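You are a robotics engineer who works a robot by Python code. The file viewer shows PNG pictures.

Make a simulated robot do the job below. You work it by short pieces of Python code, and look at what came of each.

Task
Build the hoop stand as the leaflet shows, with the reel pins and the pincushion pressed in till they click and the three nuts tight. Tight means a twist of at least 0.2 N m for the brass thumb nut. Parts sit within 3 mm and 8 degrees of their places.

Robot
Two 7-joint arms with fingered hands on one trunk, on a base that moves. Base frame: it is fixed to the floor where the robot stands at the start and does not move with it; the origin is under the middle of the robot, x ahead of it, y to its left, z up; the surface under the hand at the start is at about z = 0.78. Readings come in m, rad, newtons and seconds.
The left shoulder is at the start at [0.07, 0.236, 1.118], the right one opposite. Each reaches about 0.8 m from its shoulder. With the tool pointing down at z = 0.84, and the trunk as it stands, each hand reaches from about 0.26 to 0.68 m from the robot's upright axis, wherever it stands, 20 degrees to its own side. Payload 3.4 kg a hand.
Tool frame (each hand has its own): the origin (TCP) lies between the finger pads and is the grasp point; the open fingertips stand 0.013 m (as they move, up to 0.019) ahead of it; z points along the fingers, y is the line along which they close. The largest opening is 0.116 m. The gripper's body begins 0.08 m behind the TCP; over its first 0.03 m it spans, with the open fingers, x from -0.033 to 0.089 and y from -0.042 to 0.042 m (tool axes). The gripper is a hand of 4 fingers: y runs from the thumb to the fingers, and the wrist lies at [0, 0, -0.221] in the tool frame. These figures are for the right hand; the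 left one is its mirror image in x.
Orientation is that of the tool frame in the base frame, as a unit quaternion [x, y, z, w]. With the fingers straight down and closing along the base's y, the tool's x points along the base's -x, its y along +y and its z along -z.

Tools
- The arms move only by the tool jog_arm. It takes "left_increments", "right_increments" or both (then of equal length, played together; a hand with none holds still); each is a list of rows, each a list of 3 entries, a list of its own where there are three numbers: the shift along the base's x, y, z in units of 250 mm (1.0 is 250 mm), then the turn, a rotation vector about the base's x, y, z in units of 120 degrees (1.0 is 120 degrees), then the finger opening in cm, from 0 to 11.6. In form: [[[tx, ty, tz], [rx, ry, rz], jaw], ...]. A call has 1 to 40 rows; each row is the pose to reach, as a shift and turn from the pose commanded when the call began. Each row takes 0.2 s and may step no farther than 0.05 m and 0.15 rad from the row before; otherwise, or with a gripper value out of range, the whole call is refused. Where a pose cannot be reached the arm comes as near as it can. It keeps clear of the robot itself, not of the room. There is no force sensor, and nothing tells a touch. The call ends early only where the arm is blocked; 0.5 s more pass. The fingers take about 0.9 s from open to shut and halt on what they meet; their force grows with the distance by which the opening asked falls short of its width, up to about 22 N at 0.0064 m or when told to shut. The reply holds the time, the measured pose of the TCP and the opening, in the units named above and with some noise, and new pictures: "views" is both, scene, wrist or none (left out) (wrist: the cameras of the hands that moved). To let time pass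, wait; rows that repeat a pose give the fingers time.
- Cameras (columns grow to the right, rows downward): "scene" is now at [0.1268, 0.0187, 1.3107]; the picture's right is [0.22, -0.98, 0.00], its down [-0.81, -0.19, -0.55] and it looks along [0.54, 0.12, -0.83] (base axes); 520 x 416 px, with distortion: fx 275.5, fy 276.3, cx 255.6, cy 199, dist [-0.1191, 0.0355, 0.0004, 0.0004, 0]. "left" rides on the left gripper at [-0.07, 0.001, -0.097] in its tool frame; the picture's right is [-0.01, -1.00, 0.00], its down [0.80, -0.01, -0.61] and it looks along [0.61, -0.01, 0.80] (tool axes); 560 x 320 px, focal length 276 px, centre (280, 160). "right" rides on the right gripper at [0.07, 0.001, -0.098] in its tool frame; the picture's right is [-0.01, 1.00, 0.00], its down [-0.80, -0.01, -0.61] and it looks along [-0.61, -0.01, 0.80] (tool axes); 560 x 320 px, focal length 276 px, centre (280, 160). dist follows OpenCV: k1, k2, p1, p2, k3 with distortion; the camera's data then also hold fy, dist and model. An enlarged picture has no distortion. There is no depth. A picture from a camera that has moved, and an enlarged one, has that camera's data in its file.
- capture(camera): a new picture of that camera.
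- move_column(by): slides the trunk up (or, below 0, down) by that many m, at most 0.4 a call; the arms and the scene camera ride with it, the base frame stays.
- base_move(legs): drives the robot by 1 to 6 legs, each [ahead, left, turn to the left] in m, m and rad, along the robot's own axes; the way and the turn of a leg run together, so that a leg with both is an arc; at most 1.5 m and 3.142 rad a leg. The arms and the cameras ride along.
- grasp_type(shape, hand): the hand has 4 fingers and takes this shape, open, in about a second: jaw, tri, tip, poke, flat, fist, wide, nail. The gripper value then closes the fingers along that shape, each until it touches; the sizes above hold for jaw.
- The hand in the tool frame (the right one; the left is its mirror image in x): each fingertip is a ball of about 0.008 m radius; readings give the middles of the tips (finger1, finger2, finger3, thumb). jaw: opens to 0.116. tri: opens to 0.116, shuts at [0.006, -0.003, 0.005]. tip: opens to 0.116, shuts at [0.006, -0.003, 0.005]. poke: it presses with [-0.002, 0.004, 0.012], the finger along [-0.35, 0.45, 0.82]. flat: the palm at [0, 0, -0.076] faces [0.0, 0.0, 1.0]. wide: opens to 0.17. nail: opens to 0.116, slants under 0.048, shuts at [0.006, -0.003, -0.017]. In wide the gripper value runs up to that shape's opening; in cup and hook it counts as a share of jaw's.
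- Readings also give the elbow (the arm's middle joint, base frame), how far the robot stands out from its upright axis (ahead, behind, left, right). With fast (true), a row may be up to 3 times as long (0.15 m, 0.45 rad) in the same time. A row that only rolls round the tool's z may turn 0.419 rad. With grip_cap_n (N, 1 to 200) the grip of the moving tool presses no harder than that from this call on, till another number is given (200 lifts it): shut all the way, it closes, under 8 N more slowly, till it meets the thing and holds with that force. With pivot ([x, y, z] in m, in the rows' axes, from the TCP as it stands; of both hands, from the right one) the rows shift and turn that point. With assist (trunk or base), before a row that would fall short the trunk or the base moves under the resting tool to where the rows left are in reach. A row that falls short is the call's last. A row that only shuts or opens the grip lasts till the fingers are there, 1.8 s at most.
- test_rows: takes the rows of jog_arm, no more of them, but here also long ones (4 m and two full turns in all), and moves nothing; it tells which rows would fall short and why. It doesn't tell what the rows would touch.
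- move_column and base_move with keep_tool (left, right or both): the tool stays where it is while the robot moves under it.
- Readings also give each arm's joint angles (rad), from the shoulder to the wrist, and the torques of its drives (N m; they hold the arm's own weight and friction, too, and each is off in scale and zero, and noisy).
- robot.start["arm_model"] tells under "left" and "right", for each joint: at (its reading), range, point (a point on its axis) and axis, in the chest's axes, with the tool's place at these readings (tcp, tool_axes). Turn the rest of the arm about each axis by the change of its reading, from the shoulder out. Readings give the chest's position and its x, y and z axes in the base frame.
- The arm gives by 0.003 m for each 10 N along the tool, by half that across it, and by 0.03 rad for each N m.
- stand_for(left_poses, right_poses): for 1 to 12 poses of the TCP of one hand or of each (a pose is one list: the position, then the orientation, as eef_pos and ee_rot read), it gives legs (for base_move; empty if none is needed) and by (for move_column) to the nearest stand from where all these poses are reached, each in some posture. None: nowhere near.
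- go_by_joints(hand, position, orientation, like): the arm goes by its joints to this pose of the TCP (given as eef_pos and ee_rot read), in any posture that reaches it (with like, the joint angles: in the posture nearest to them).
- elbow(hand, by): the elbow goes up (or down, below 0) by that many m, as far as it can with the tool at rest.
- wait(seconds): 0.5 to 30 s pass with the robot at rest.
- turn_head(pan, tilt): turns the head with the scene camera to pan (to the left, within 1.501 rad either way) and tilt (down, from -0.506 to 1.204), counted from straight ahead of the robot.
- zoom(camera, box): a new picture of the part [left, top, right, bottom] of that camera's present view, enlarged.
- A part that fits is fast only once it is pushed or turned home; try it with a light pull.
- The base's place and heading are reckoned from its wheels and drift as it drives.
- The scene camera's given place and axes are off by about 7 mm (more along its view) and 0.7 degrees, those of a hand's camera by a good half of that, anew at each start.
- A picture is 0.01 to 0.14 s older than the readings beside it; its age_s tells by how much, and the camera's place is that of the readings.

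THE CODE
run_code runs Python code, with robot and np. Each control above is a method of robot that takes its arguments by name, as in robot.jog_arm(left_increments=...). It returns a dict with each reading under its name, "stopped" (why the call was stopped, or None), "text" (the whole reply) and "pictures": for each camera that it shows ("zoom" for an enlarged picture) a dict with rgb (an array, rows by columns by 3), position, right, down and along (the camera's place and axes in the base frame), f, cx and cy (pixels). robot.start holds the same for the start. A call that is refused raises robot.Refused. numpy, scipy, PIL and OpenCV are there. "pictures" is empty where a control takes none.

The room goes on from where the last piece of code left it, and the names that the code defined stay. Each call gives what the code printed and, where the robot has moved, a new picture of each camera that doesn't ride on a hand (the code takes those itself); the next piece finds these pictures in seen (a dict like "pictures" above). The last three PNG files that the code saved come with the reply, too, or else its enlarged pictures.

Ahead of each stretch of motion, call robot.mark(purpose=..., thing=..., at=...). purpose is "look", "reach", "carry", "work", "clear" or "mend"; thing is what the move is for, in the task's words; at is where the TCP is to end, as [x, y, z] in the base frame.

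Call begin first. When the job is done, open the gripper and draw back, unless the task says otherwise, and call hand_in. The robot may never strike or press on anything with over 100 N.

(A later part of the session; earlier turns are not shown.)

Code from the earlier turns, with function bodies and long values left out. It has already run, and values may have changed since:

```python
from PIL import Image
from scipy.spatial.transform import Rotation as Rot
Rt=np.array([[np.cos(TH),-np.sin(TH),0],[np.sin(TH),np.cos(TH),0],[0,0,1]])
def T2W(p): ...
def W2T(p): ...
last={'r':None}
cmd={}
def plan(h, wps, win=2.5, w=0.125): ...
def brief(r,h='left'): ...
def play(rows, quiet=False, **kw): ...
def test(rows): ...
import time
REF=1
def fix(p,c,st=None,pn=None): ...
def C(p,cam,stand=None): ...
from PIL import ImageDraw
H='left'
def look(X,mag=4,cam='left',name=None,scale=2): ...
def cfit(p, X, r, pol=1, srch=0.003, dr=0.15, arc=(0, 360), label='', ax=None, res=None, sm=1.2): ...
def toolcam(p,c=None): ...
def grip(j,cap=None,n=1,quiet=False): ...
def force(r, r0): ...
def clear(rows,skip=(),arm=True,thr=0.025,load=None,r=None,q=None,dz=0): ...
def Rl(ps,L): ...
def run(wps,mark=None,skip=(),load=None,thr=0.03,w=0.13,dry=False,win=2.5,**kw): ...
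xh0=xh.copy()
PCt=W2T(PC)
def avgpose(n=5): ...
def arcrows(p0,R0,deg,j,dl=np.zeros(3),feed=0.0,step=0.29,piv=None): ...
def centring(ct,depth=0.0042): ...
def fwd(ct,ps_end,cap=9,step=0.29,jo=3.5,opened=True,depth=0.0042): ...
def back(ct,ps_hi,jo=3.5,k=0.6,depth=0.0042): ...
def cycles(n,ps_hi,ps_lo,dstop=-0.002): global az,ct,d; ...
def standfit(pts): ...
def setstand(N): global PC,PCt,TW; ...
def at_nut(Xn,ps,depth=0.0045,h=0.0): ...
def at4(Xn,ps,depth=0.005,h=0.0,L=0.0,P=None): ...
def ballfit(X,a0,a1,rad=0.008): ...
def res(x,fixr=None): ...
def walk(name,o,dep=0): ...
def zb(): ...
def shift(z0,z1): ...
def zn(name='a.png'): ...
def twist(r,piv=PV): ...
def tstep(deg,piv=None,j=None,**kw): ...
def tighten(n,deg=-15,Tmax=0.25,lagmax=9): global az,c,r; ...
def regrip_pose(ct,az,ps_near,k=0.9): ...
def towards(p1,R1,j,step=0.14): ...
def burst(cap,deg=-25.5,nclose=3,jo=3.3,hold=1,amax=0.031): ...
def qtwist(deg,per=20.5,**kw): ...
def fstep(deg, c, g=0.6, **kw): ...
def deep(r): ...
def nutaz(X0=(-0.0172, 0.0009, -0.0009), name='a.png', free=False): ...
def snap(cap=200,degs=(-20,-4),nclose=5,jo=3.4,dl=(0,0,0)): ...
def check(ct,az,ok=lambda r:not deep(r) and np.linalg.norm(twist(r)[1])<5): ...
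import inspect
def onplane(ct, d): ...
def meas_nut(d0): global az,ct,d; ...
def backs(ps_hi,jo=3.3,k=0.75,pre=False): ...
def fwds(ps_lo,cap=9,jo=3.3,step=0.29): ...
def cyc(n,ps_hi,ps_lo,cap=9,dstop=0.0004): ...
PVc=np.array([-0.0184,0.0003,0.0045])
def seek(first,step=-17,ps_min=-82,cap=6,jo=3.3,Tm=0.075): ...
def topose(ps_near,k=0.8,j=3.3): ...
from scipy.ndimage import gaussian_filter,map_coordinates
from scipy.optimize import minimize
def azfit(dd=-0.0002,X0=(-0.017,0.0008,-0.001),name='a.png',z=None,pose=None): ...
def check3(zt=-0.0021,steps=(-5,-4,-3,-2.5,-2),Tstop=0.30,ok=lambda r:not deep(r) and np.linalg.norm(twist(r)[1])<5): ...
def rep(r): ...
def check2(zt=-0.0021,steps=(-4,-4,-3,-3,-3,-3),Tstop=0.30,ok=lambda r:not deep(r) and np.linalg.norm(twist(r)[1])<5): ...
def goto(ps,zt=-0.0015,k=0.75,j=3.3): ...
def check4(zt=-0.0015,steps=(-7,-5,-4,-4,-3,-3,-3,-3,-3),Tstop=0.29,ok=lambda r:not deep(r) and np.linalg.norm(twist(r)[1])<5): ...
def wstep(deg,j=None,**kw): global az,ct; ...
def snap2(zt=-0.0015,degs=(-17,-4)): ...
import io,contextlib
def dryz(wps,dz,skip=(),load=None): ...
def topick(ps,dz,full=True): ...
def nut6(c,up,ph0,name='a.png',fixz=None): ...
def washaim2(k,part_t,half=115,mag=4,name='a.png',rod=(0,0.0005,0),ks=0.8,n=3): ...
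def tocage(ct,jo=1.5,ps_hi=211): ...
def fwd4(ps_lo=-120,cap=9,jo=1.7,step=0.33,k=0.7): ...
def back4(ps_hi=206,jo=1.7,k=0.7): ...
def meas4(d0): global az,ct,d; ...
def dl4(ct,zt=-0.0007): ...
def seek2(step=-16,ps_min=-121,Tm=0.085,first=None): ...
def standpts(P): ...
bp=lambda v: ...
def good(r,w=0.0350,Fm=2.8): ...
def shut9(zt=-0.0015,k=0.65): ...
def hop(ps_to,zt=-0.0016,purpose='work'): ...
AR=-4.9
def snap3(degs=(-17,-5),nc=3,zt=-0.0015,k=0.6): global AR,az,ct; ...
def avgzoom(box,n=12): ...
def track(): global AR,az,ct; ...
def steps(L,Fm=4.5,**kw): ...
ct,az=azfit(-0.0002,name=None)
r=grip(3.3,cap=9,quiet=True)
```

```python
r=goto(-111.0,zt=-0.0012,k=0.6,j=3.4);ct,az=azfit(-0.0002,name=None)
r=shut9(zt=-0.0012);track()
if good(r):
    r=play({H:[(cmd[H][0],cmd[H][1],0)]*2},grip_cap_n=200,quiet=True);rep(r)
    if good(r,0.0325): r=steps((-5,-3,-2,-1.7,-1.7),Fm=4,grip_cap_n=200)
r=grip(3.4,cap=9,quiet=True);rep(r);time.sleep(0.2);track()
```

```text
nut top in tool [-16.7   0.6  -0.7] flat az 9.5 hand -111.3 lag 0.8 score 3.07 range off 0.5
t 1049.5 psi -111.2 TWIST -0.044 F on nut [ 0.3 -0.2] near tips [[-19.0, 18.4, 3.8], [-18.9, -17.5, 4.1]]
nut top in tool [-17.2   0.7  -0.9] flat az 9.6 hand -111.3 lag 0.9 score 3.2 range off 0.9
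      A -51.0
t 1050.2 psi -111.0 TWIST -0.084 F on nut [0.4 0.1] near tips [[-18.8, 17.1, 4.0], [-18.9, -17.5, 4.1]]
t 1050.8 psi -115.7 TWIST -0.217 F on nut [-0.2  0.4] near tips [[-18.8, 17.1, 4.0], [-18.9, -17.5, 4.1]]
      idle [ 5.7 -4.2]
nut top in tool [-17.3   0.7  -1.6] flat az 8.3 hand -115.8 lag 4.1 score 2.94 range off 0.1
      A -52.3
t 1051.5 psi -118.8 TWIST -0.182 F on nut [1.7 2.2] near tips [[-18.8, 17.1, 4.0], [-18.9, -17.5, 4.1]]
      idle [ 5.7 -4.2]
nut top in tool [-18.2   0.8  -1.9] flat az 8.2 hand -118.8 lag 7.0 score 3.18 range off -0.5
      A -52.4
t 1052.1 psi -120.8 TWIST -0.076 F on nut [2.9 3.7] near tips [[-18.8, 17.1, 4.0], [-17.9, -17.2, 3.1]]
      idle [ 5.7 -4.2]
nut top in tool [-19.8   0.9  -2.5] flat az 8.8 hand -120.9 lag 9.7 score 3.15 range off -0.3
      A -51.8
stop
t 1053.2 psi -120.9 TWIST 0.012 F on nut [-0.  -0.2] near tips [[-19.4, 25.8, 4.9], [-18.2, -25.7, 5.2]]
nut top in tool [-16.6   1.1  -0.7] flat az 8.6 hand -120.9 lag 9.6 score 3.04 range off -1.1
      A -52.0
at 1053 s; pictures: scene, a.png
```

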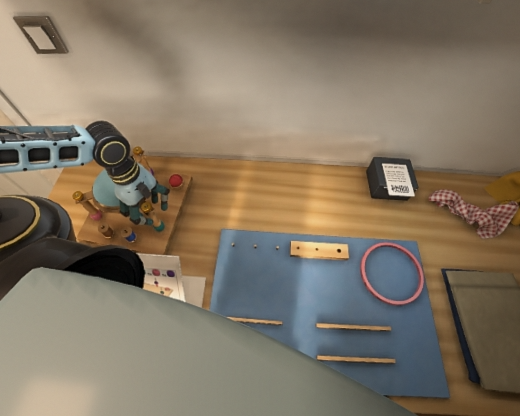

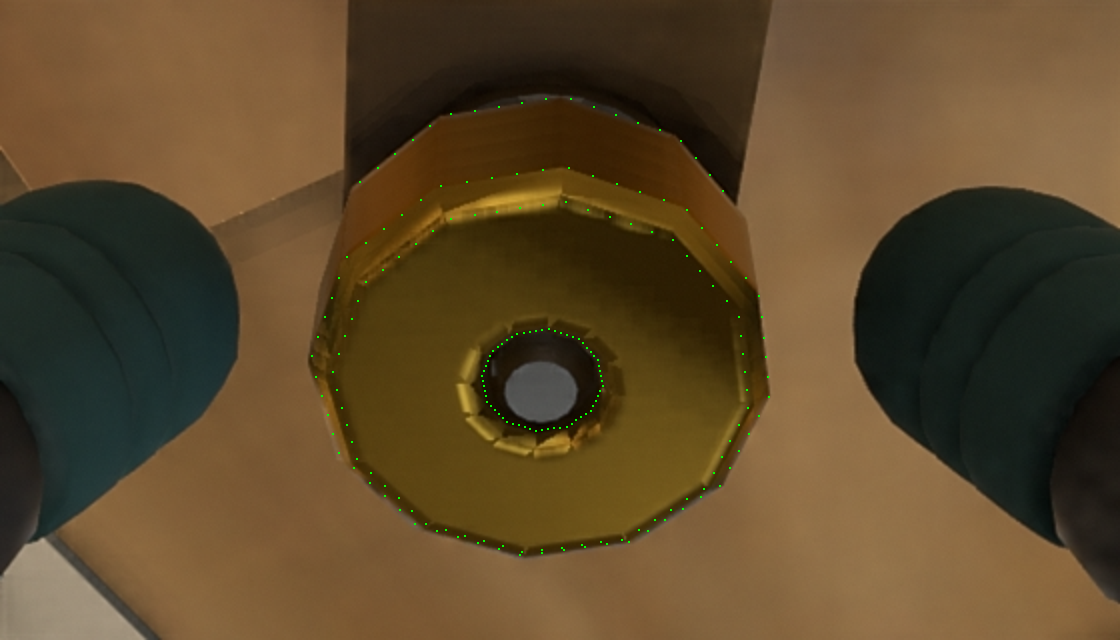

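```python
def snap4(ps,degs=(-17,-3.5)):
    global ct,az
    r=goto(ps,zt=-0.0012,k=0.6,j=3.4);ct,az=azfit(-0.0002,name=None)
    r=shut9(zt=-0.0012)
    if not good(r): grip(3.4,quiet=True);print('opened');track();return
    p0,R0=cmd[H];X=p0+R0.apply(PVc);rows=[(p0,R0,0)];R=R0
    for d_ in degs:
        R=Rot.from_rotvec([0,0,np.radians(d_)])*R;rows.append((X-R.apply(PVc),R,0))
    R=Rot.from_rotvec([0,0,np.radians(-0.7)])*R;rows.append((X-R.apply(PVc),R,3.4))
    r=play({H:rows},fast=True,quiet=True,grip_cap_n=200);rep(r);print(r['stopped']);time.sleep(0.3);track()
snap4(-103.2)
```

```text
nut top in tool [-16.5   0.2  -0.2] flat az 8.8 hand -103.4 lag -7.8 score 3.26 range off 0.2
t 1056.8 psi -103.4 TWIST -0.017 F on nut [ 0.1 -0.3] near tips [[-18.6, 18.9, 4.9], [-18.5, -18.1, 5.0]]
t 1058.2 psi -124.5 TWIST -0.013 F on nut [-0.3 -0.2] near tips [[-18.9, 25.3, 3.4], [-18.4, -25.2, 4.1]]
None
nut top in tool [-16.2   1.1  -1. ] flat az 6.9 hand -124.4 lag 11.2 score 3.23 range off -1.5
      A -53.9
at 1058 s; pictures: scene, a.png
```

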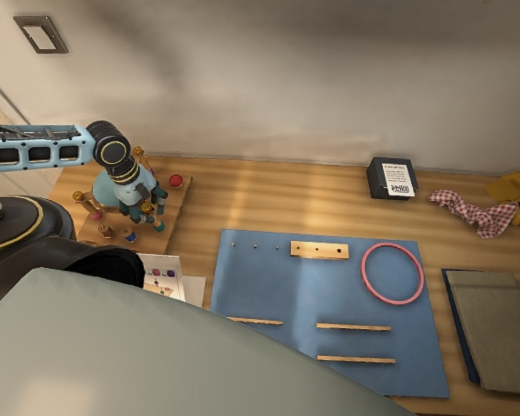

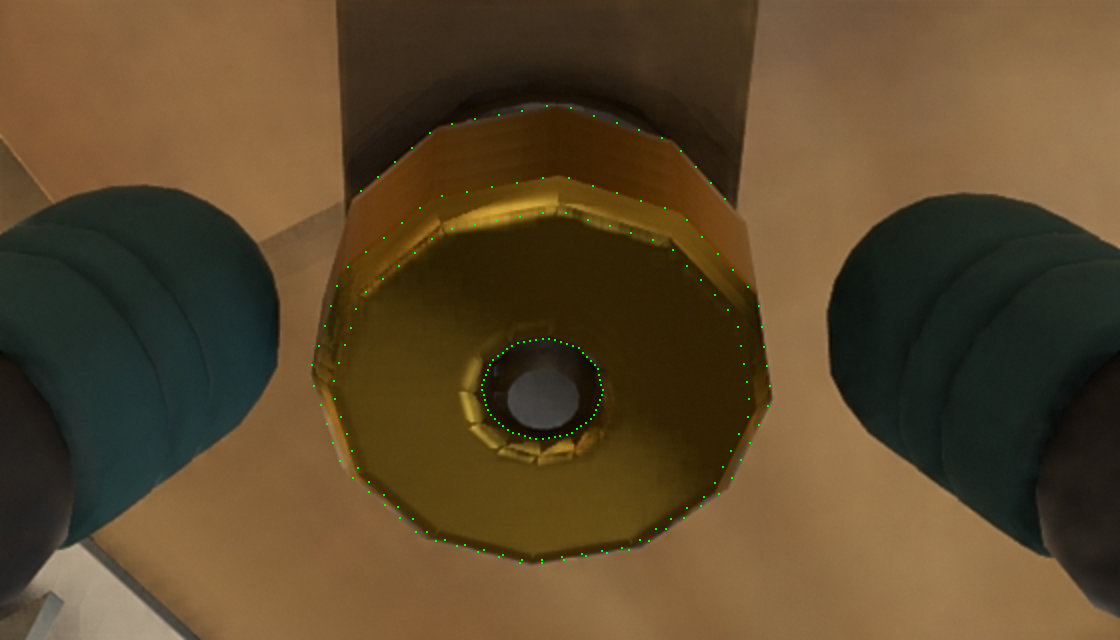

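```python
r=goto(-38.5,k=0.65,j=3.3);ct,az=azfit(-0.0002,name=None)
r=shut9();track();n=0
while np.linalg.norm(twist(r)[1])<4 and AR>-65.5 and n<6 and abs(ct[0]+0.017)<0.0028:
    r=steps((-6 if n<2 else -4,),Fm=4);n+=1
r=grip(3.3,cap=9,quiet=True);time.sleep(0.2);track()
```

```text
nut top in tool [-17.5  -1.5  -2.6] flat az 7.0 hand -38.8 lag -14.2 score 3.3 range off 1.1
t 1062.7 psi -38.7 TWIST -0.103 F on nut [-1.2  0.8] near tips [[-18.4, 14.1, 4.3], [-19.3, -17.0, 3.3]]
nut top in tool [-16.6  -1.1  -1.1] flat az 5.0 hand -38.7 lag 13.7 score 3.17 range off -1.0
      A -55.9
t 1063.5 psi -44.4 TWIST -0.034 F on nut [-0.7 -0.3] near tips [[-18.4, 14.1, 4.3], [-19.3, -17.5, 3.9]]
      idle [ 2.  -7.2]
nut top in tool [-17.4  -1.2  -0.5] flat az 1.0 hand -44.5 lag -14.5 score 3.17 range off -1.3
      A -59.9
t 1064.3 psi -50.4 TWIST -0.107 F on nut [-1.  -0.1] near tips [[-18.4, 14.1, 4.3], [-19.3, -17.5, 3.9]]
      idle [ 2.  -6.1]
nut top in tool [-17.9  -1.2  -1.3] flat az 25.6 hand -50.5 lag -14.0 score 3.18 range off -0.4
      A -65.3
t 1066.4 psi -54.7 TWIST -0.052 F on nut [1.2 0.8] near tips [[-18.4, 14.1, 4.3], [-19.3, -17.5, 3.9]]
      idle [ 3.4 -5.3]
nut top in tool [-18.2  -1.   -1.4] flat az 21.3 hand -54.6 lag -14.0 score 3.16 range off -0.2
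      A -69.6
nut top in tool [-17.8  -0.8  -1.4] flat az 20.3 hand -54.8 lag -15.0 score 3.46 range off 0.4
      A -70.6
at 1068 s; pictures: scene, a.png
```

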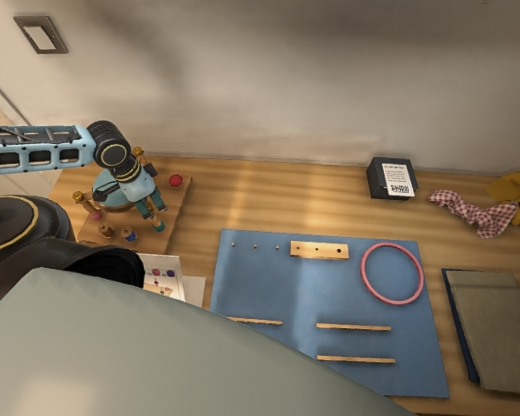

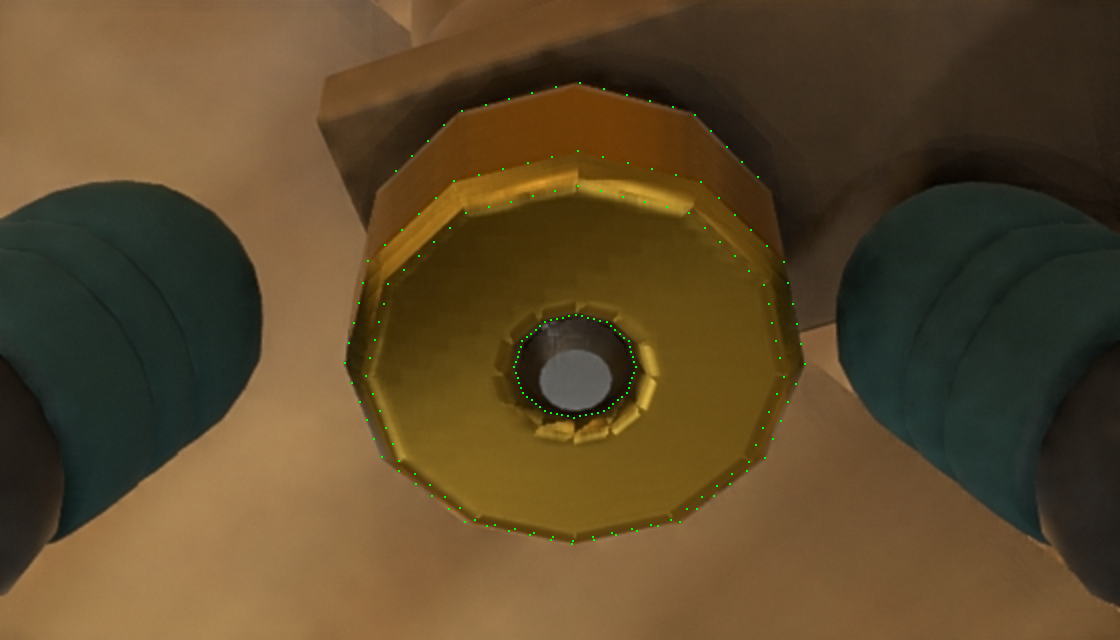

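```python
r=goto(-102.5,zt=-0.0012,k=0.65,j=3.4);ct,az=azfit(-0.0002,name=None)
r=shut9(zt=-0.0012);track()
if good(r):
    r=play({H:[(cmd[H][0],cmd[H][1],0)]*2},grip_cap_n=200,quiet=True);rep(r)
    Ts=[0]
    for dg in (-5,-2.5,-2,-2):
        if not good(r,0.0325,3.5) or Ts[-1]<-0.27 or Ts[-1]>min(Ts)+0.03: break
        r=steps((dg,),Fm=4,grip_cap_n=200);Ts.append(twist(r)[0])
r=grip(3.4,cap=9,quiet=True);rep(r);time.sleep(0.2);track()
```

```text
nut top in tool [-16.    0.8  -1. ] flat az 20.5 hand -102.7 lag 3.2 score 3.33 range off -0.9
t 1070.9 psi -102.6 TWIST -0.059 F on nut [-0.6 -0.8] near tips [[-19.2, 19.5, 4.1], [-19.3, -17.9, 4.1]]
nut top in tool [-16.3   1.1  -1.5] flat az 20.5 hand -102.6 lag 3.1 score 3.45 range off 1.6
      A -70.6
t 1071.8 psi -102.6 TWIST -0.022 F on nut [-0.7 -2.8] near tips [[-18.7, 18.1, 4.5], [-19.4, -16.8, 3.3]]
t 1072.5 psi -107.4 TWIST -0.102 F on nut [-2.1 -3.1] near tips [[-19.2, 17.5, 3.8], [-19.4, -16.8, 3.3]]
      idle [ 5.4 -4.5]
nut top in tool [-14.5   1.   -2.4] flat az 20.5 hand -107.4 lag 8.0 score 3.23 range off 0.3
      A -70.5
t 1073.7 psi -107.5 TWIST -0.013 F on nut [ 0.3 -0.2] near tips [[-19.2, 26.5, 4.3], [-19.1, -25.0, 4.3]]
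nut top in tool [-16.1   0.4  -1.7] flat az 20.5 hand -107.5 lag 8.1 score 3.33 range off -0.1
      A -70.5
at 1074 s; pictures: scene, a.png
```

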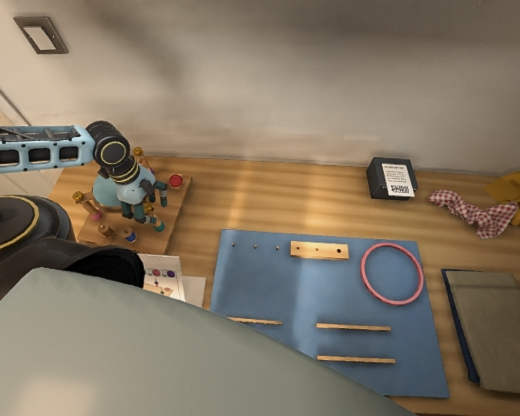

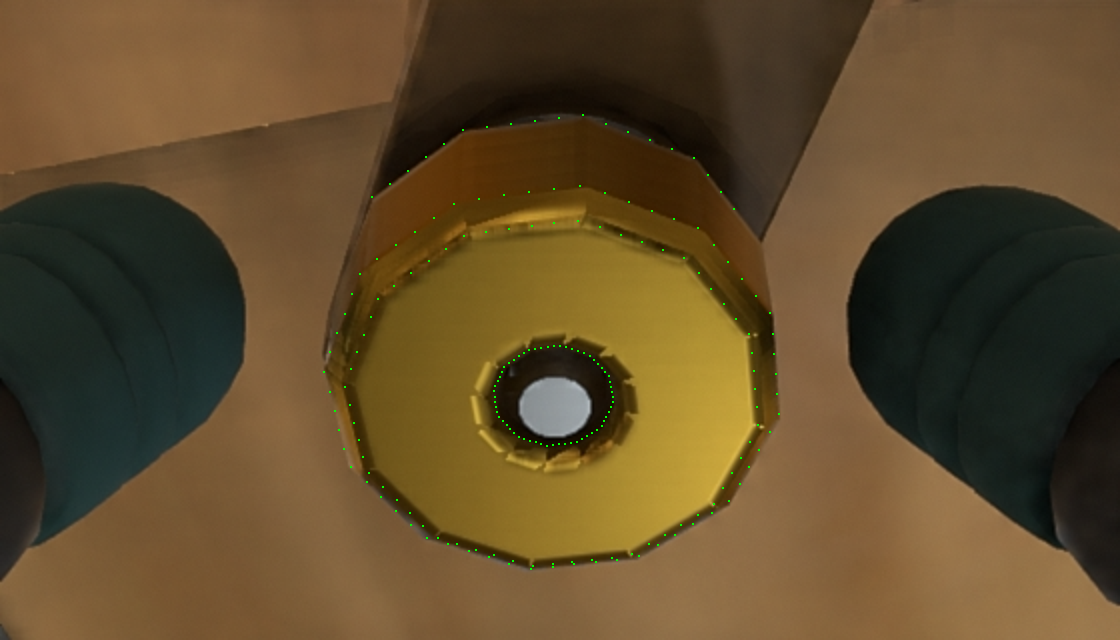

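```python
snap4(-99.0,degs=(-17,-4))
```

```text
nut top in tool [-15.9   1.7  -0.2] flat az 20.9 hand -99.0 lag -0.1 score 3.35 range off 0.8
t 1077.1 psi -99.0 TWIST 0.004 F on nut [ 1.2 -0.2] near tips [[-18.3, 19.1, 4.0], [-18.6, -19.8, 3.4]]
t 1078.5 psi -120.9 TWIST -0.041 F on nut [ 0.2 -0.5] near tips [[-18.4, 25.3, 4.1], [-19.3, -26.0, 4.1]]
None
nut top in tool [-17.3   1.1  -2.6] flat az 20.5 hand -121.0 lag -8.5 score 3.31 range off -0.8
      A -70.9
at 1078 s; pictures: scene, a.png
```

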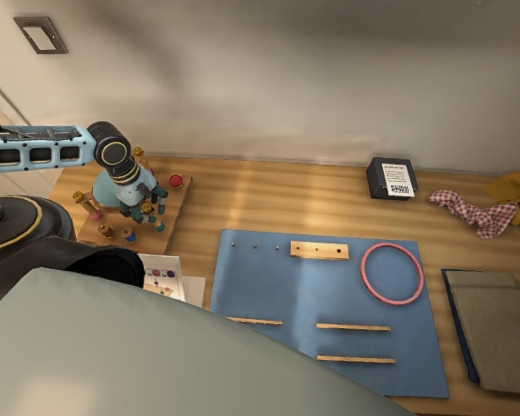

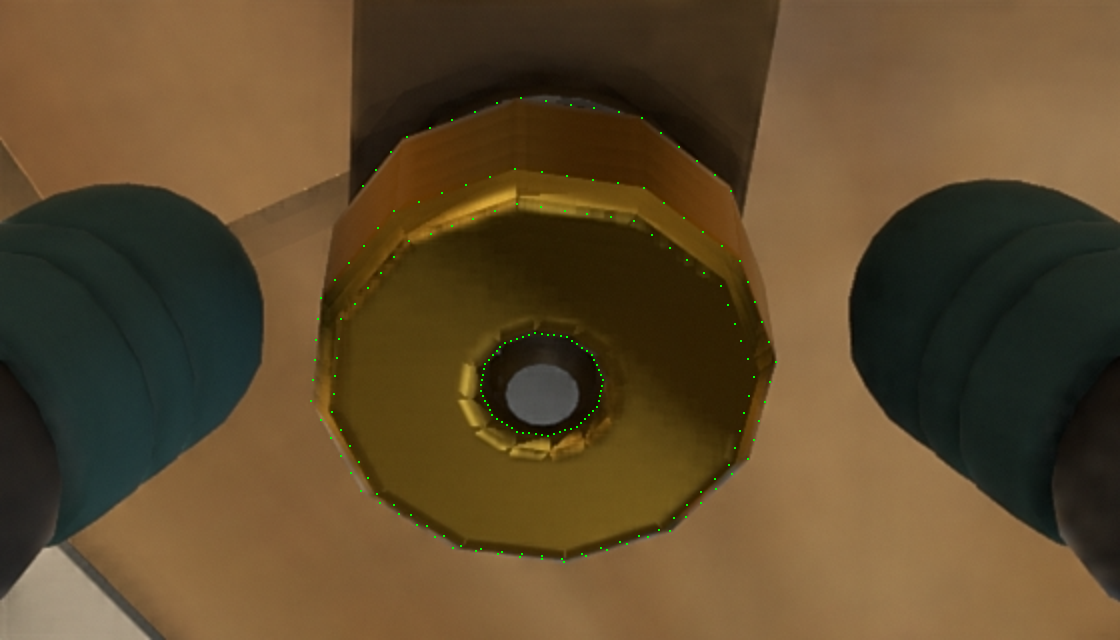

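```python
RC=T2W(np.array([0.539,-0.4543,0.798]))
z=look(RC+T2W(np.array([-0.0,0.04,0]))*[1,1,0],3,'scene','a.png')
Cz=fix(C(z,'scene',REF),np.zeros(6),None,xh0[12:18])
for r_ in (0.0757,0.0833):
    c,rr,sc=cfit(Cz,RC,r_,0,srch=0.004,dr=0.02,label='ring');print(W2T(c).round(4),rr,sc)
```

```text
[ 0.5388 -0.4518  0.798 ] 0.0753856915094207 1.3350721768105445
[ 0.5388 -0.4517  0.798 ] 0.0831841525832223 1.3214606896293564
at 1078 s; pictures: a.png
```

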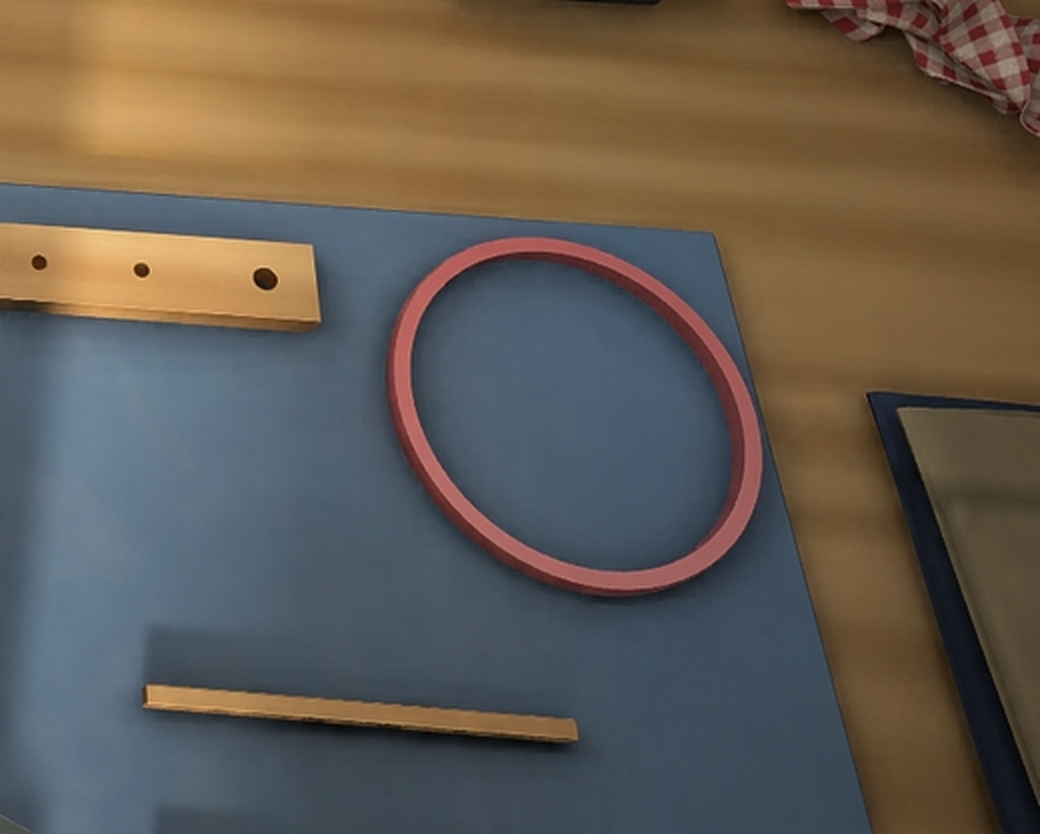

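```python
RCt=np.array([0.5388,-0.4518,0.798]);RM=0.0794
def ringpose(cT,phi,ztop,h=0.0025,tilt=0.0):
    # thumb outside at azimuth phi of the ring; the pads' middles h under the ring's top; tilt lowers the far side
    u=np.array([np.cos(np.radians(phi)),np.sin(np.radians(phi)),0]);rr=np.sqrt(RM**2-0.019**2)
    R=Rl(phi-90,0);X=T2W(np.r_[cT[:2],ztop-h]+u*rr)
    if tilt:
        R=R*Rot.from_rotvec([np.radians(tilt),0,0])
    return X-R.apply([0,0,0.004]),R
p,R=ringpose(RCt,105,0.798,tilt=3);print((R.apply([0,0.08,0])@Rt).round(4))
p0,R0=cmd[H]
for phi in (90,110,130):
  for dz in (0,-0.04,-0.07):
    g,Rg=ringpose(RCt,phi,0.798)
    sv=cmd[H];wps=[dict(p=p0+[0,0,0.035]),dict(p=T2W(np.array([0.60,0.0,0.96+dz]))),dict(p=g+[0,0,0.06],R=Rg,j=2.6),dict(p=g)]
    rows=plan(H,wps);print(phi,dz,end=' ');q=clear(rows[6:],skip=('table','ring'),thr=0.03,dz=dz)
print(robot.stand_for(left_poses=[list(map(float,np.r_[ringpose(RCt,110,0.798)[0],ringpose(RCt,110,0.798)[1].as_quat()])),list(map(float,np.r_[ringpose(PCt,54,0.93)[0],ringpose(PCt,54,0.93)[1].as_quat()]))])['text'])
```

```text
[ 0.0207 -0.0772 -0.0042]
90 0 20 rows; mat 1mm(f-1-1,19), holder 8mm(f1-1,19)
   ik err 0.0 joint margin 0.08 end q [ 0.9  -0.32 -1.51  0.59  0.97 -1.21 -0.13] elbow [ 0.4783 -0.1018  1.1428]
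90 -0.04 21 rows; mat 1mm(f-1-1,20), holder 8mm(f1-1,20)
   ik err 0.0 joint margin 0.19 end q [ 0.97 -0.22 -1.51  0.84  1.   -1.32 -0.03] elbow [ 0.5064 -0.0849  1.11  ]
90 -0.07 21 rows; mat 1mm(f-1-1,20), holder 8mm(f1-1,20)
   ik err 0.0 joint margin 0.23 end q [ 1.02 -0.17 -1.51  0.96  1.04 -1.39  0.02] elbow [ 0.5214 -0.0782  1.0899]
110 0 23 rows; mat 1mm(f-1-1,22)
   ik err 0.0 joint margin 0.08 end q [ 0.86 -0.32 -1.48  0.66  0.89 -1.25  0.28] elbow [ 0.472  -0.0994  1.1348]
110 -0.04 23 rows; mat 1mm(f-1-1,22)
   ik err 0.0 joint margin 0.17 end q [ 0.92 -0.23 -1.49  0.89  0.93 -1.36  0.38] elbow [ 0.4976 -0.0857  1.1018]
110 -0.07 24 rows; mat 1mm(f-1-1,23)
   ik err 0.0 joint margin 0.21 end q [ 0.98 -0.19 -1.48  1.    0.97 -1.42  0.43] elbow [ 0.5121 -0.0805  1.0812]
130 0 26 rows; mat 1mm(f-1-1,25)
   ik err 0.0087 joint margin 0.0 end q [ 0.83 -0.4  -1.44  0.58  0.82 -1.25  0.64] elbow [ 0.4533 -0.1114  1.1355]
130 -0.04 26 rows; mat 1mm(f-1-1,25)
   ik err 0.0 joint margin 0.09 end q [ 0.88 -0.31 -1.45  0.83  0.86 -1.37  0.74] elbow [ 0.479  -0.0982  1.0991]
130 -0.07 26 rows; mat 1mm(f-1-1,25)
   ik err 0.0 joint margin 0.14 end q [ 0.94 -0.26 -1.45  0.96  0.91 -1.44  0.79] elbow [ 0.4943 -0.0931  1.077 ]
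legs: []
by: -0.2
at 1078 s; pictures: scene
```

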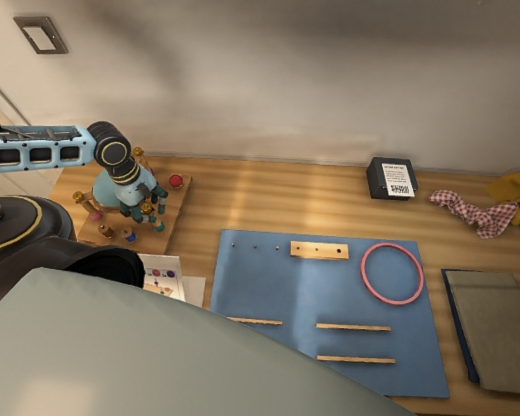

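```python
for phi in (80,100):
    g,Rg=ringpose(RCt,phi,0.798)
    rows=plan(H,[dict(p=p0+[0,0,0.035]),dict(p=T2W(np.array([0.60,0.0,0.96]))),dict(p=g+[0,0,0.06],R=Rg,j=2.6),dict(p=g)])
    print(phi,len(rows),test({H:rows})[:900])
    print(robot.stand_for(left_poses=[list(map(float,np.r_[g,Rg.as_quat()]))])['text'])
```

```text
80 25 left hand would fall short: row 25 (row 25: the arm would meet the robot's body; short by 0.011 m and 0.0 rad; the last pose is in reach with the trunk moved by -0.1 m; with assist the robot looks for a place from which the rows are in reach)
left fingertips at the last pose, as now bent (base frame): [[0.622, -0.227, 0.794], [0.659, -0.214, 0.793], [0.655, -0.181, 0.793], [0.616, -0.175, 0.794]]
legs: [[0.075, -0.15, 0.0]]
by: 0.0
100 28 every row is in reach
left fingertips at the last pose, as now bent (base frame): [[0.606, -0.238, 0.794], [0.637, -0.214, 0.793], [0.621, -0.184, 0.793], [0.583, -0.192, 0.794]]
legs: [[0.075, -0.15, 0.0]]
by: 0.0
at 1078 s; pictures: scene
```

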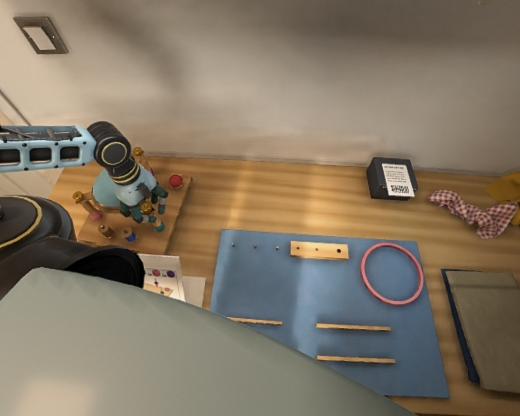

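```python
print('right hand',W2T(np.array(last['r']['right_eef_pos'])).round(3))
PHI=102;g,Rg=ringpose(RCt,PHI,0.798);p0,R0=cmd[H]
wps=[dict(p=p0+[0,0,0.034],v=0.02),dict(p=T2W(np.array([0.61,0.06,0.965])),j=3.0,v=0.04),dict(p=T2W(np.array([0.565,-0.20,0.93])),v=0.043),dict(p=g+[0,0,0.088],R=Rg,j=3.0,v=0.04)]
wps[1]['R']=Rl(-85,2);wps[2]['R']=Rl(-30,0)
rows,qe=run(wps,mark=('reach','red ring',g),skip=('rodR','wR','nutR'),thr=0.035);print(clear(rows[:6],arm=False,thr=0.02))
```

```text
right hand [ 0.341 -0.657  1.061]
23 rows; earR 9mm(f-1-1,0), spR 13mm(f-1-1,0), flange 26mm(f-1-1,0), hoop 32mm(f-1-1,0)
   ik err 0.0 joint margin 0.07 end q [ 1.05 -0.15 -1.51  1.05  1.05 -1.43  0.3 ] elbow [ 0.5263 -0.0766  1.1644]
t=1083.7 stop=None left p=[ 0.6087 -0.2093  0.8859] err_mm=[-0.5484 -0.0707 -1.6   ] rot_err_deg=[ 0.36 -0.03  0.05] w=0.0317
   q=[1.047, -0.15, -1.525, 1.072, 1.052, -1.438, 0.321] tq=[10.88, -3.47, 4.73, 2.61, 0.09, 0.06, -0.05] elbowT=[ 0.5282 -0.0731  1.1618] chest=[0.2092, -0.044, 1.2957]
6 rows; nutR -0mm(f-1-1,0), wR 9mm(f-1-1,0), rodR 9mm(f-1-1,0), earR 9mm(f-1-1,0), spR 13mm(f-1-1,0)
[ 1.047 -0.15  -1.525  1.072  1.052 -1.438  0.321]
at 1084 s; pictures: scene
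```

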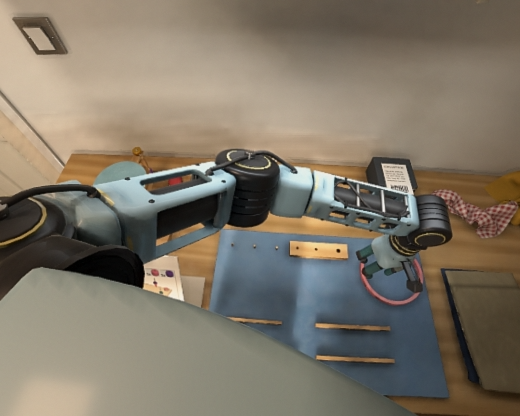

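```python
def ringfit(X,up,name='a.png',n=3,r_in=0.0755,r_out=0.0832,srch=0.004,hgt=0.0115,mask=None,free=(0,1,2),draw=True):
    # ring pose in the tool frame from the hand camera: top face edges
    L=[robot.capture(camera='left')['pictures']['left'] for i in range(n)];z=dict(L[-1]);img=np.mean([l['rgb'] for l in L],0);Ct=toolcam(z);c0=Ct['position']
    red=(img[...,0]-0.5*(img[...,1]+img[...,2]))/(img.sum(-1)/3+25);f=np.dstack([np.sqrt(img+4),red*8])
    gx=gaussian_filter(f,(0.9,0.9,0),order=(0,1,0));gy=gaussian_filter(f,(0.9,0.9,0),order=(1,0,0))
    def pj(P):
        v=P-c0;w=v@Ct['along'];return Ct['cx']+Ct['f']*(v@Ct['right'])/w,Ct['cy']+Ct['f']*(v@Ct['down'])/w,w
    a=np.radians(np.arange(0,360,1.5))
    def edges(x):
        u_=Rot.from_rotvec(np.radians([x[3],x[4],0])).apply(up);e1=np.array([1.,0,0]);e1=e1-u_*(e1@u_);e1/=np.linalg.norm(e1);e2=np.cross(u_,e1);cc=X+x[:3]*1e-3;out=[]
        rad=np.cos(a)[:,None]*e1+np.sin(a)[:,None]*e2;t=np.cross(u_,rad)
        for r_,sg in ((r_in,-1),(r_out,1)):
            P=cc+r_*rad;facing=((c0-P)*rad).sum(1)*sg>0
            for dz,sel,w in ((0,np.ones(len(a),bool),1),(hgt,facing,0.7)):
                Q=P-u_*dz;u,v,w_=pj(Q);u2,v2,_=pj(Q+t*1e-4);nn=np.stack([v2-v,u-u2]);nn/=np.linalg.norm(nn,axis=0);out.append((u,v,nn,sel,w,w_))
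        return out,cc,u_
    ed0=edges(np.zeros(5))[0];keep=[]
    for u,v,nn,sel,w,w_ in ed0:
        k=sel&(w_>0.02)&(u>12)&(u<548)&(v>10)&(v<310)
        if mask is not None: k&=~mask(u,v)
        keep.append(k)
    def sc(x):
        s=0;N=0
        for (u,v,nn,sel,w,w_),k in zip(edges(x)[0],keep):
            if not k.any(): continue
            g=np.stack([map_coordinates(gx[...,i],[v[k],u[k]],order=1)*nn[0][k]+map_coordinates(gy[...,i],[v[k],u[k]],order=1)*nn[1][k] for i in range(4)],-1);s+=w*np.sqrt(np.linalg.norm(g,axis=-1)).sum();N+=w*k.sum()
        return s/N
    gr=np.arange(-srch*1000,srch*1000+.1,1.0);best=max((np.array([a_,b_,c_,0,0]) for a_ in gr for b_ in gr for c_ in (-2,0,2)),key=sc)
    fr=list(free)
    def full_(y): x=best.copy();x[fr]=y;return x
    o=minimize(lambda y:-sc(full_(y)),best[fr],method='Nelder-Mead',options=dict(initial_simplex=best[fr]+np.vstack([np.zeros(len(fr)),np.eye(len(fr))*0.6]),xatol=0.01,fatol=1e-5,maxfev=1500));x=full_(o.x)
    ed,cc,u_=edges(x);im=Image.fromarray(img.astype(np.uint8)).resize((1120,640),Image.BICUBIC);dr_=ImageDraw.Draw(im)
    if draw:
      for (u,v,nn,sel,w,w_),k in zip(ed,keep):
        for a_,b_ in zip(u[k][::2],v[k][::2]): dr_.rectangle([a_*2,b_*2,a_*2+1,b_*2+1],fill='lime')
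    im.save(name);print('ring top centre in tool',(cc*1000).round(2),'up',u_.round(4),'score',round(-o.fun,2));return cc,u_
def ringnow(name,**kw):
    tp,tR=avgpose();cc,u_=ringfit(tR.inv().apply(T2W(RCt)-tp),tR.inv().apply([0,0,1.]),name,**kw);print('   T',W2T(tp+tR.apply(cc)).round(4));return cc,u_
cc,u_=ringnow('b.png')
robot.mark(purpose='reach',thing='red ring',at=[float(x) for x in g])
pb=np.array(last['r']['left_eef_pos']);r=robot.move_column(by=-0.05);print(r['stopped'],np.array(r['left_eef_pos'])-pb);last['r']=r
for h_ in cmd: cmd[h_]=(cmd[h_][0]+[0,0,-0.05],cmd[h_][1])
time.sleep(0.4);brief(r,H);cc,u_=ringnow('a.png')
```

```text
ring top centre in tool [-0.13 80.39 86.7 ] up [ 0.0029 -0.0056 -1.    ] score 1.23
   T [ 0.5383 -0.4522  0.7993]
None [ 0.0012  0.0008 -0.0492]
t=1085.0 stop=None left p=[ 0.6099 -0.2085  0.8367] err_mm=[ 0.6516  0.7293 -0.8   ] rot_err_deg=[ 0.11  0.03 -0.09] w=0.0317
   q=[1.061, -0.147, -1.545, 1.075, 1.075, -1.424, 0.328] tq=[10.85, -3.88, 4.39, 2.09, 0.04, 0.08, -0.06] elbowT=[ 0.5321 -0.0736  1.1192] chest=[0.2084, -0.043, 1.246]
ring top centre in tool [-0.21 80.14 37.39] up [ 0.0032 -0.0014 -1.    ] score 0.93
   T [ 0.5377 -0.4511  0.7982]
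at 1085 s; pictures: scene, b.png, a.png
```

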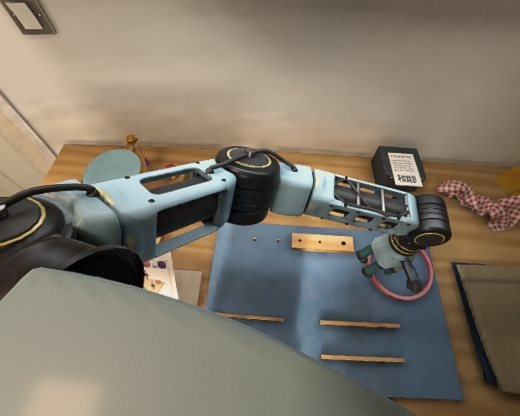

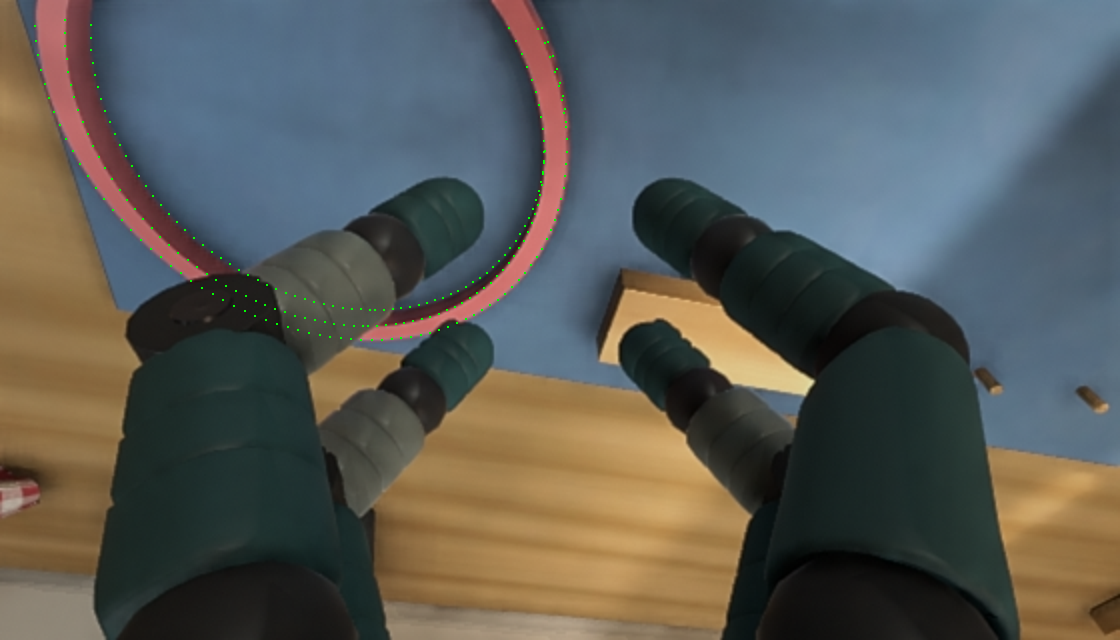

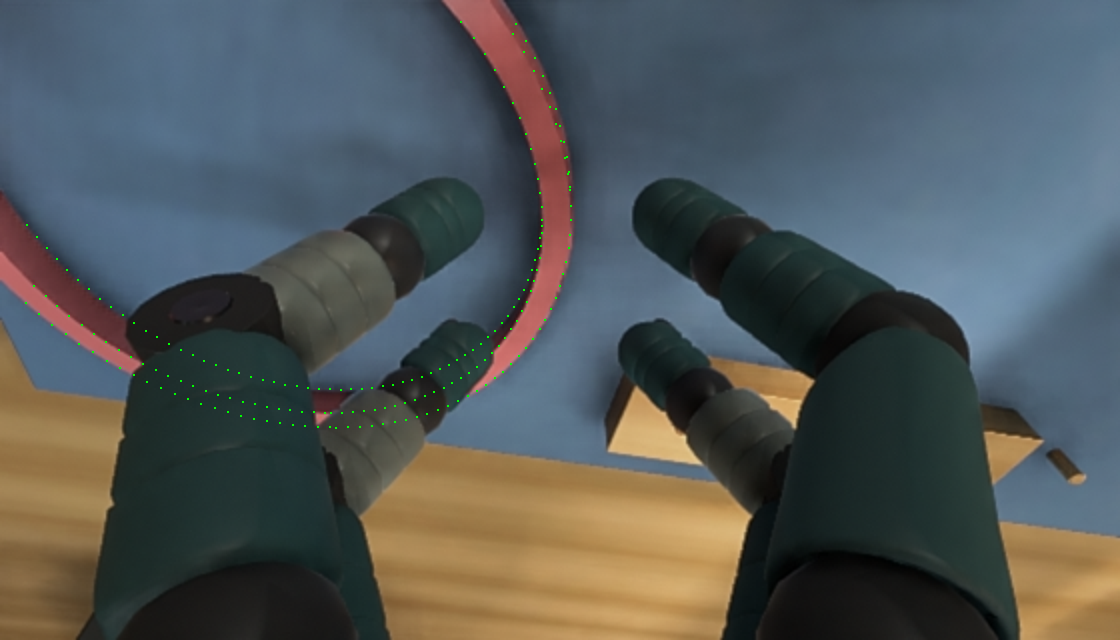

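```python
RT=np.array([0.0008,0.0779,0.0018])
p0,R0=cmd[H];tp,tR=avgpose();dl=tR.apply(cc-RT);print(dl)
rows=[(p0+dl*[a,a,b],R0,j) for a,b,j in ((0.6,0.25,2.7),(1,0.55,2.4),(1,0.8,2.2),(1,0.94,2.2),(1,1,2.2))]
t=test({H:rows});print(t[:40]);clear(rows,skip=('table','ring'),thr=0.03)
r0=last['r'];robot.mark(purpose='reach',thing='red ring',at=[float(x) for x in rows[-1][0]])
r=play({H:rows});time.sleep(0.6);print(force(r,r0).round(1),np.round(np.array(r['left_fingertips'])*1000,1).tolist())
cc,u_=ringnow('a.png')
```

```text
[ 0.0003 -0.0023 -0.0356]
every row is in reach
left fingertips at
5 rows; mat 3mm(f-1-1,4), holder 28mm(f1-1,4)
   ik err 0.0 joint margin 0.2 end q [ 1.01 -0.2  -1.57  0.93  1.06 -1.34  0.26] elbow [ 0.5137 -0.0857  1.1073]
t=1086.5 stop=None left p=[ 0.6093 -0.2106  0.8022] err_mm=[-0.2219  0.9762  0.296 ] rot_err_deg=[ 0.33  0.09 -0.09] w=0.0221
   q=[1.005, -0.204, -1.569, 0.93, 1.047, -1.347, 0.269] tq=[8.85, -3.55, 2.73, 1.44, -0.09, 0.38, -0.04] elbowT=[ 0.5145 -0.0835  1.1049] chest=[0.2069, -0.043, 1.2471]
[-0.5  2.   7.3] [[-18.4, 18.4, 3.9], [19.3, 18.5, 4.1], [19.1, -19.2, 4.4], [-17.2, -19.7, 4.5]]
ring top centre in tool [ 2.   78.25  2.46] up [-0.0001 -0.0035 -1.    ] score 1.04
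   T [ 0.5382 -0.452   0.7996]
at 1087 s; pictures: scene, a.png
```

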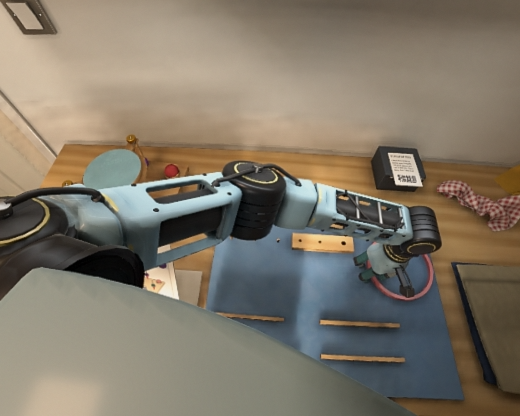

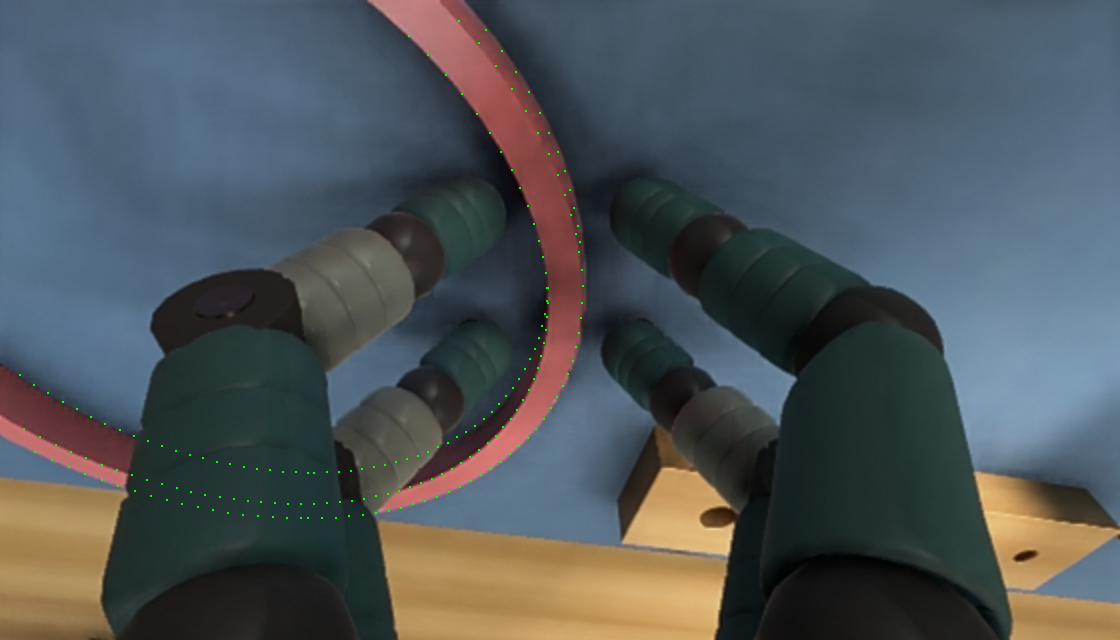

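```python
p0,R0=cmd[H];p1=p0+R0.apply([0.0006,0.0002,0.0009])
r=play({H:[(p1,R0,1.6)]+[(p1,R0,0)]*6},grip_cap_n=16);print(np.round(np.array(r['left_fingertips'])*1000,1).tolist())
fm=lambda u,v:((v>160)&(u>60)&(u<195))|((u>165)&(u<275)&(v>190))
cc,u_=ringfit(cc-[0,0,0.0009],u_,'b.png',mask=fm,srch=0.002)
robot.mark(purpose='carry',thing='red ring',at=[float(x) for x in p1+[0,0,0.02]])
r=play({H:[(p1+[0,0,h_],R0,0) for h_ in (0.003,0.008,0.014,0.02)]});time.sleep(0.5);print(np.round(np.array(r['left_fingertips'])*1000,1).tolist())
cc2,u2=ringfit(cc,u_,'a.png',mask=fm,srch=0.002,free=(0,1,2,3,4))
```

```text
t=1088.6 stop=None left p=[ 0.6095 -0.2108  0.7983] err_mm=[-0.644   0.6624 -2.704 ] rot_err_deg=[ 0.28 -0.16 -0.09] w=0.0171
   q=[1.002, -0.202, -1.571, 0.93, 1.044, -1.342, 0.269] tq=[11.37, -3.55, 4.17, 2.62, 0.02, -0.05, 0.02] elbowT=[ 0.5133 -0.0827  1.1055] chest=[0.2081, -0.0435, 1.2469]
[[-18.6, 9.2, 0.5], [18.5, 9.3, 0.7], [18.9, -9.8, 1.2], [-18.9, -10.5, 1.0]]
ring top centre in tool [ 0.22 77.58  0.35] up [-0.0001 -0.0035 -1.    ] score 1.23
t=1089.8 stop=None left p=[ 0.6111 -0.2098  0.8185] err_mm=[ 0.956   1.6624 -2.504 ] rot_err_deg=[ 0.25 -0.05 -0.09] w=0.0169
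   q=[1.028, -0.175, -1.55, 1.004, 1.051, -1.389, 0.297] tq=[11.76, -3.34, 4.54, 2.62, 0.09, -0.02, -0.06] elbowT=[ 0.5243 -0.0765  1.11  ] chest=[0.208, -0.0435, 1.2469]
[[-18.6, 9.2, 0.5], [18.5, 9.3, 0.7], [18.9, -9.8, 1.2], [-18.9, -10.5, 1.0]]
ring top centre in tool [ 0.23 77.62  0.48] up [-0.0038 -0.0022 -1.    ] score 0.92
at 1090 s; pictures: scene, b.png, a.png
```

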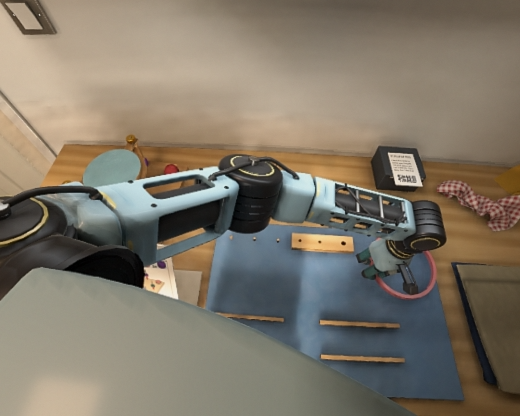

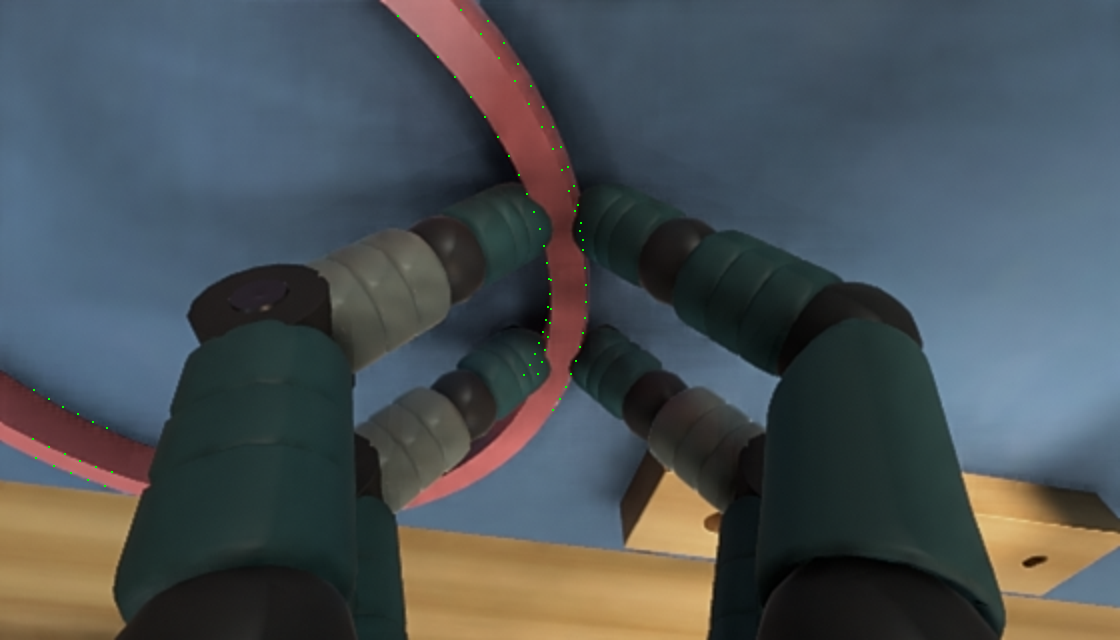

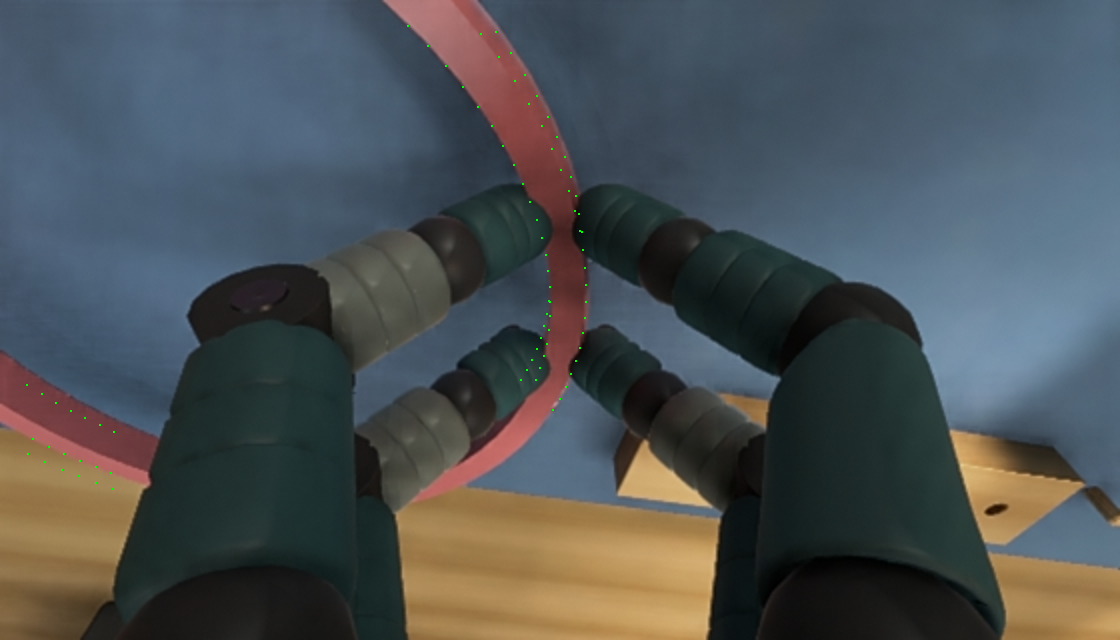

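```python
def ringtilt(c0_,u0_,ths=np.arange(-2,13,1.0),name='a.png',mask=fm,piv=np.array([0,0.0005,0.001])):
    srcr=inspect.getsource(ringfit);best=[]
    with contextlib.redirect_stdout(io.StringIO()) as b:
        for th in ths:
            Rr=Rot.from_rotvec([np.radians(th),0,0]);c_,u_=ringfit(piv+Rr.apply(c0_-piv),Rr.apply(u0_),'tmp.png',n=1,mask=mask,srch=0.0,free=(0,1,2));best.append((float(b.getvalue().split()[-1]),th,c_,u_))
    best.sort(key=lambda t:-t[0]);print([(s,t) for s,t,_,_ in best[:4]]);_,th,c_,u_=best[0]
    return ringfit(c_,u_,name,mask=mask,srch=0.0,free=(0,1,2,3,4))
cR0,uR0=cc.copy(),u_.copy()
cc2,u2=ringtilt(cR0,uR0)
z=look(T2W(RCt)+[0,0,0.01],4,'scene','b.png')
```

```text
[(1.08, np.float64(2.0)), (1.07, np.float64(1.0)), (0.97, np.float64(6.0)), (0.96, np.float64(3.0))]
ring top centre in tool [-0.7  77.6   1.25] up [ 0.0204  0.0233 -0.9995] score 1.09
at 1090 s; pictures: tmp.png, a.png, b.png
```

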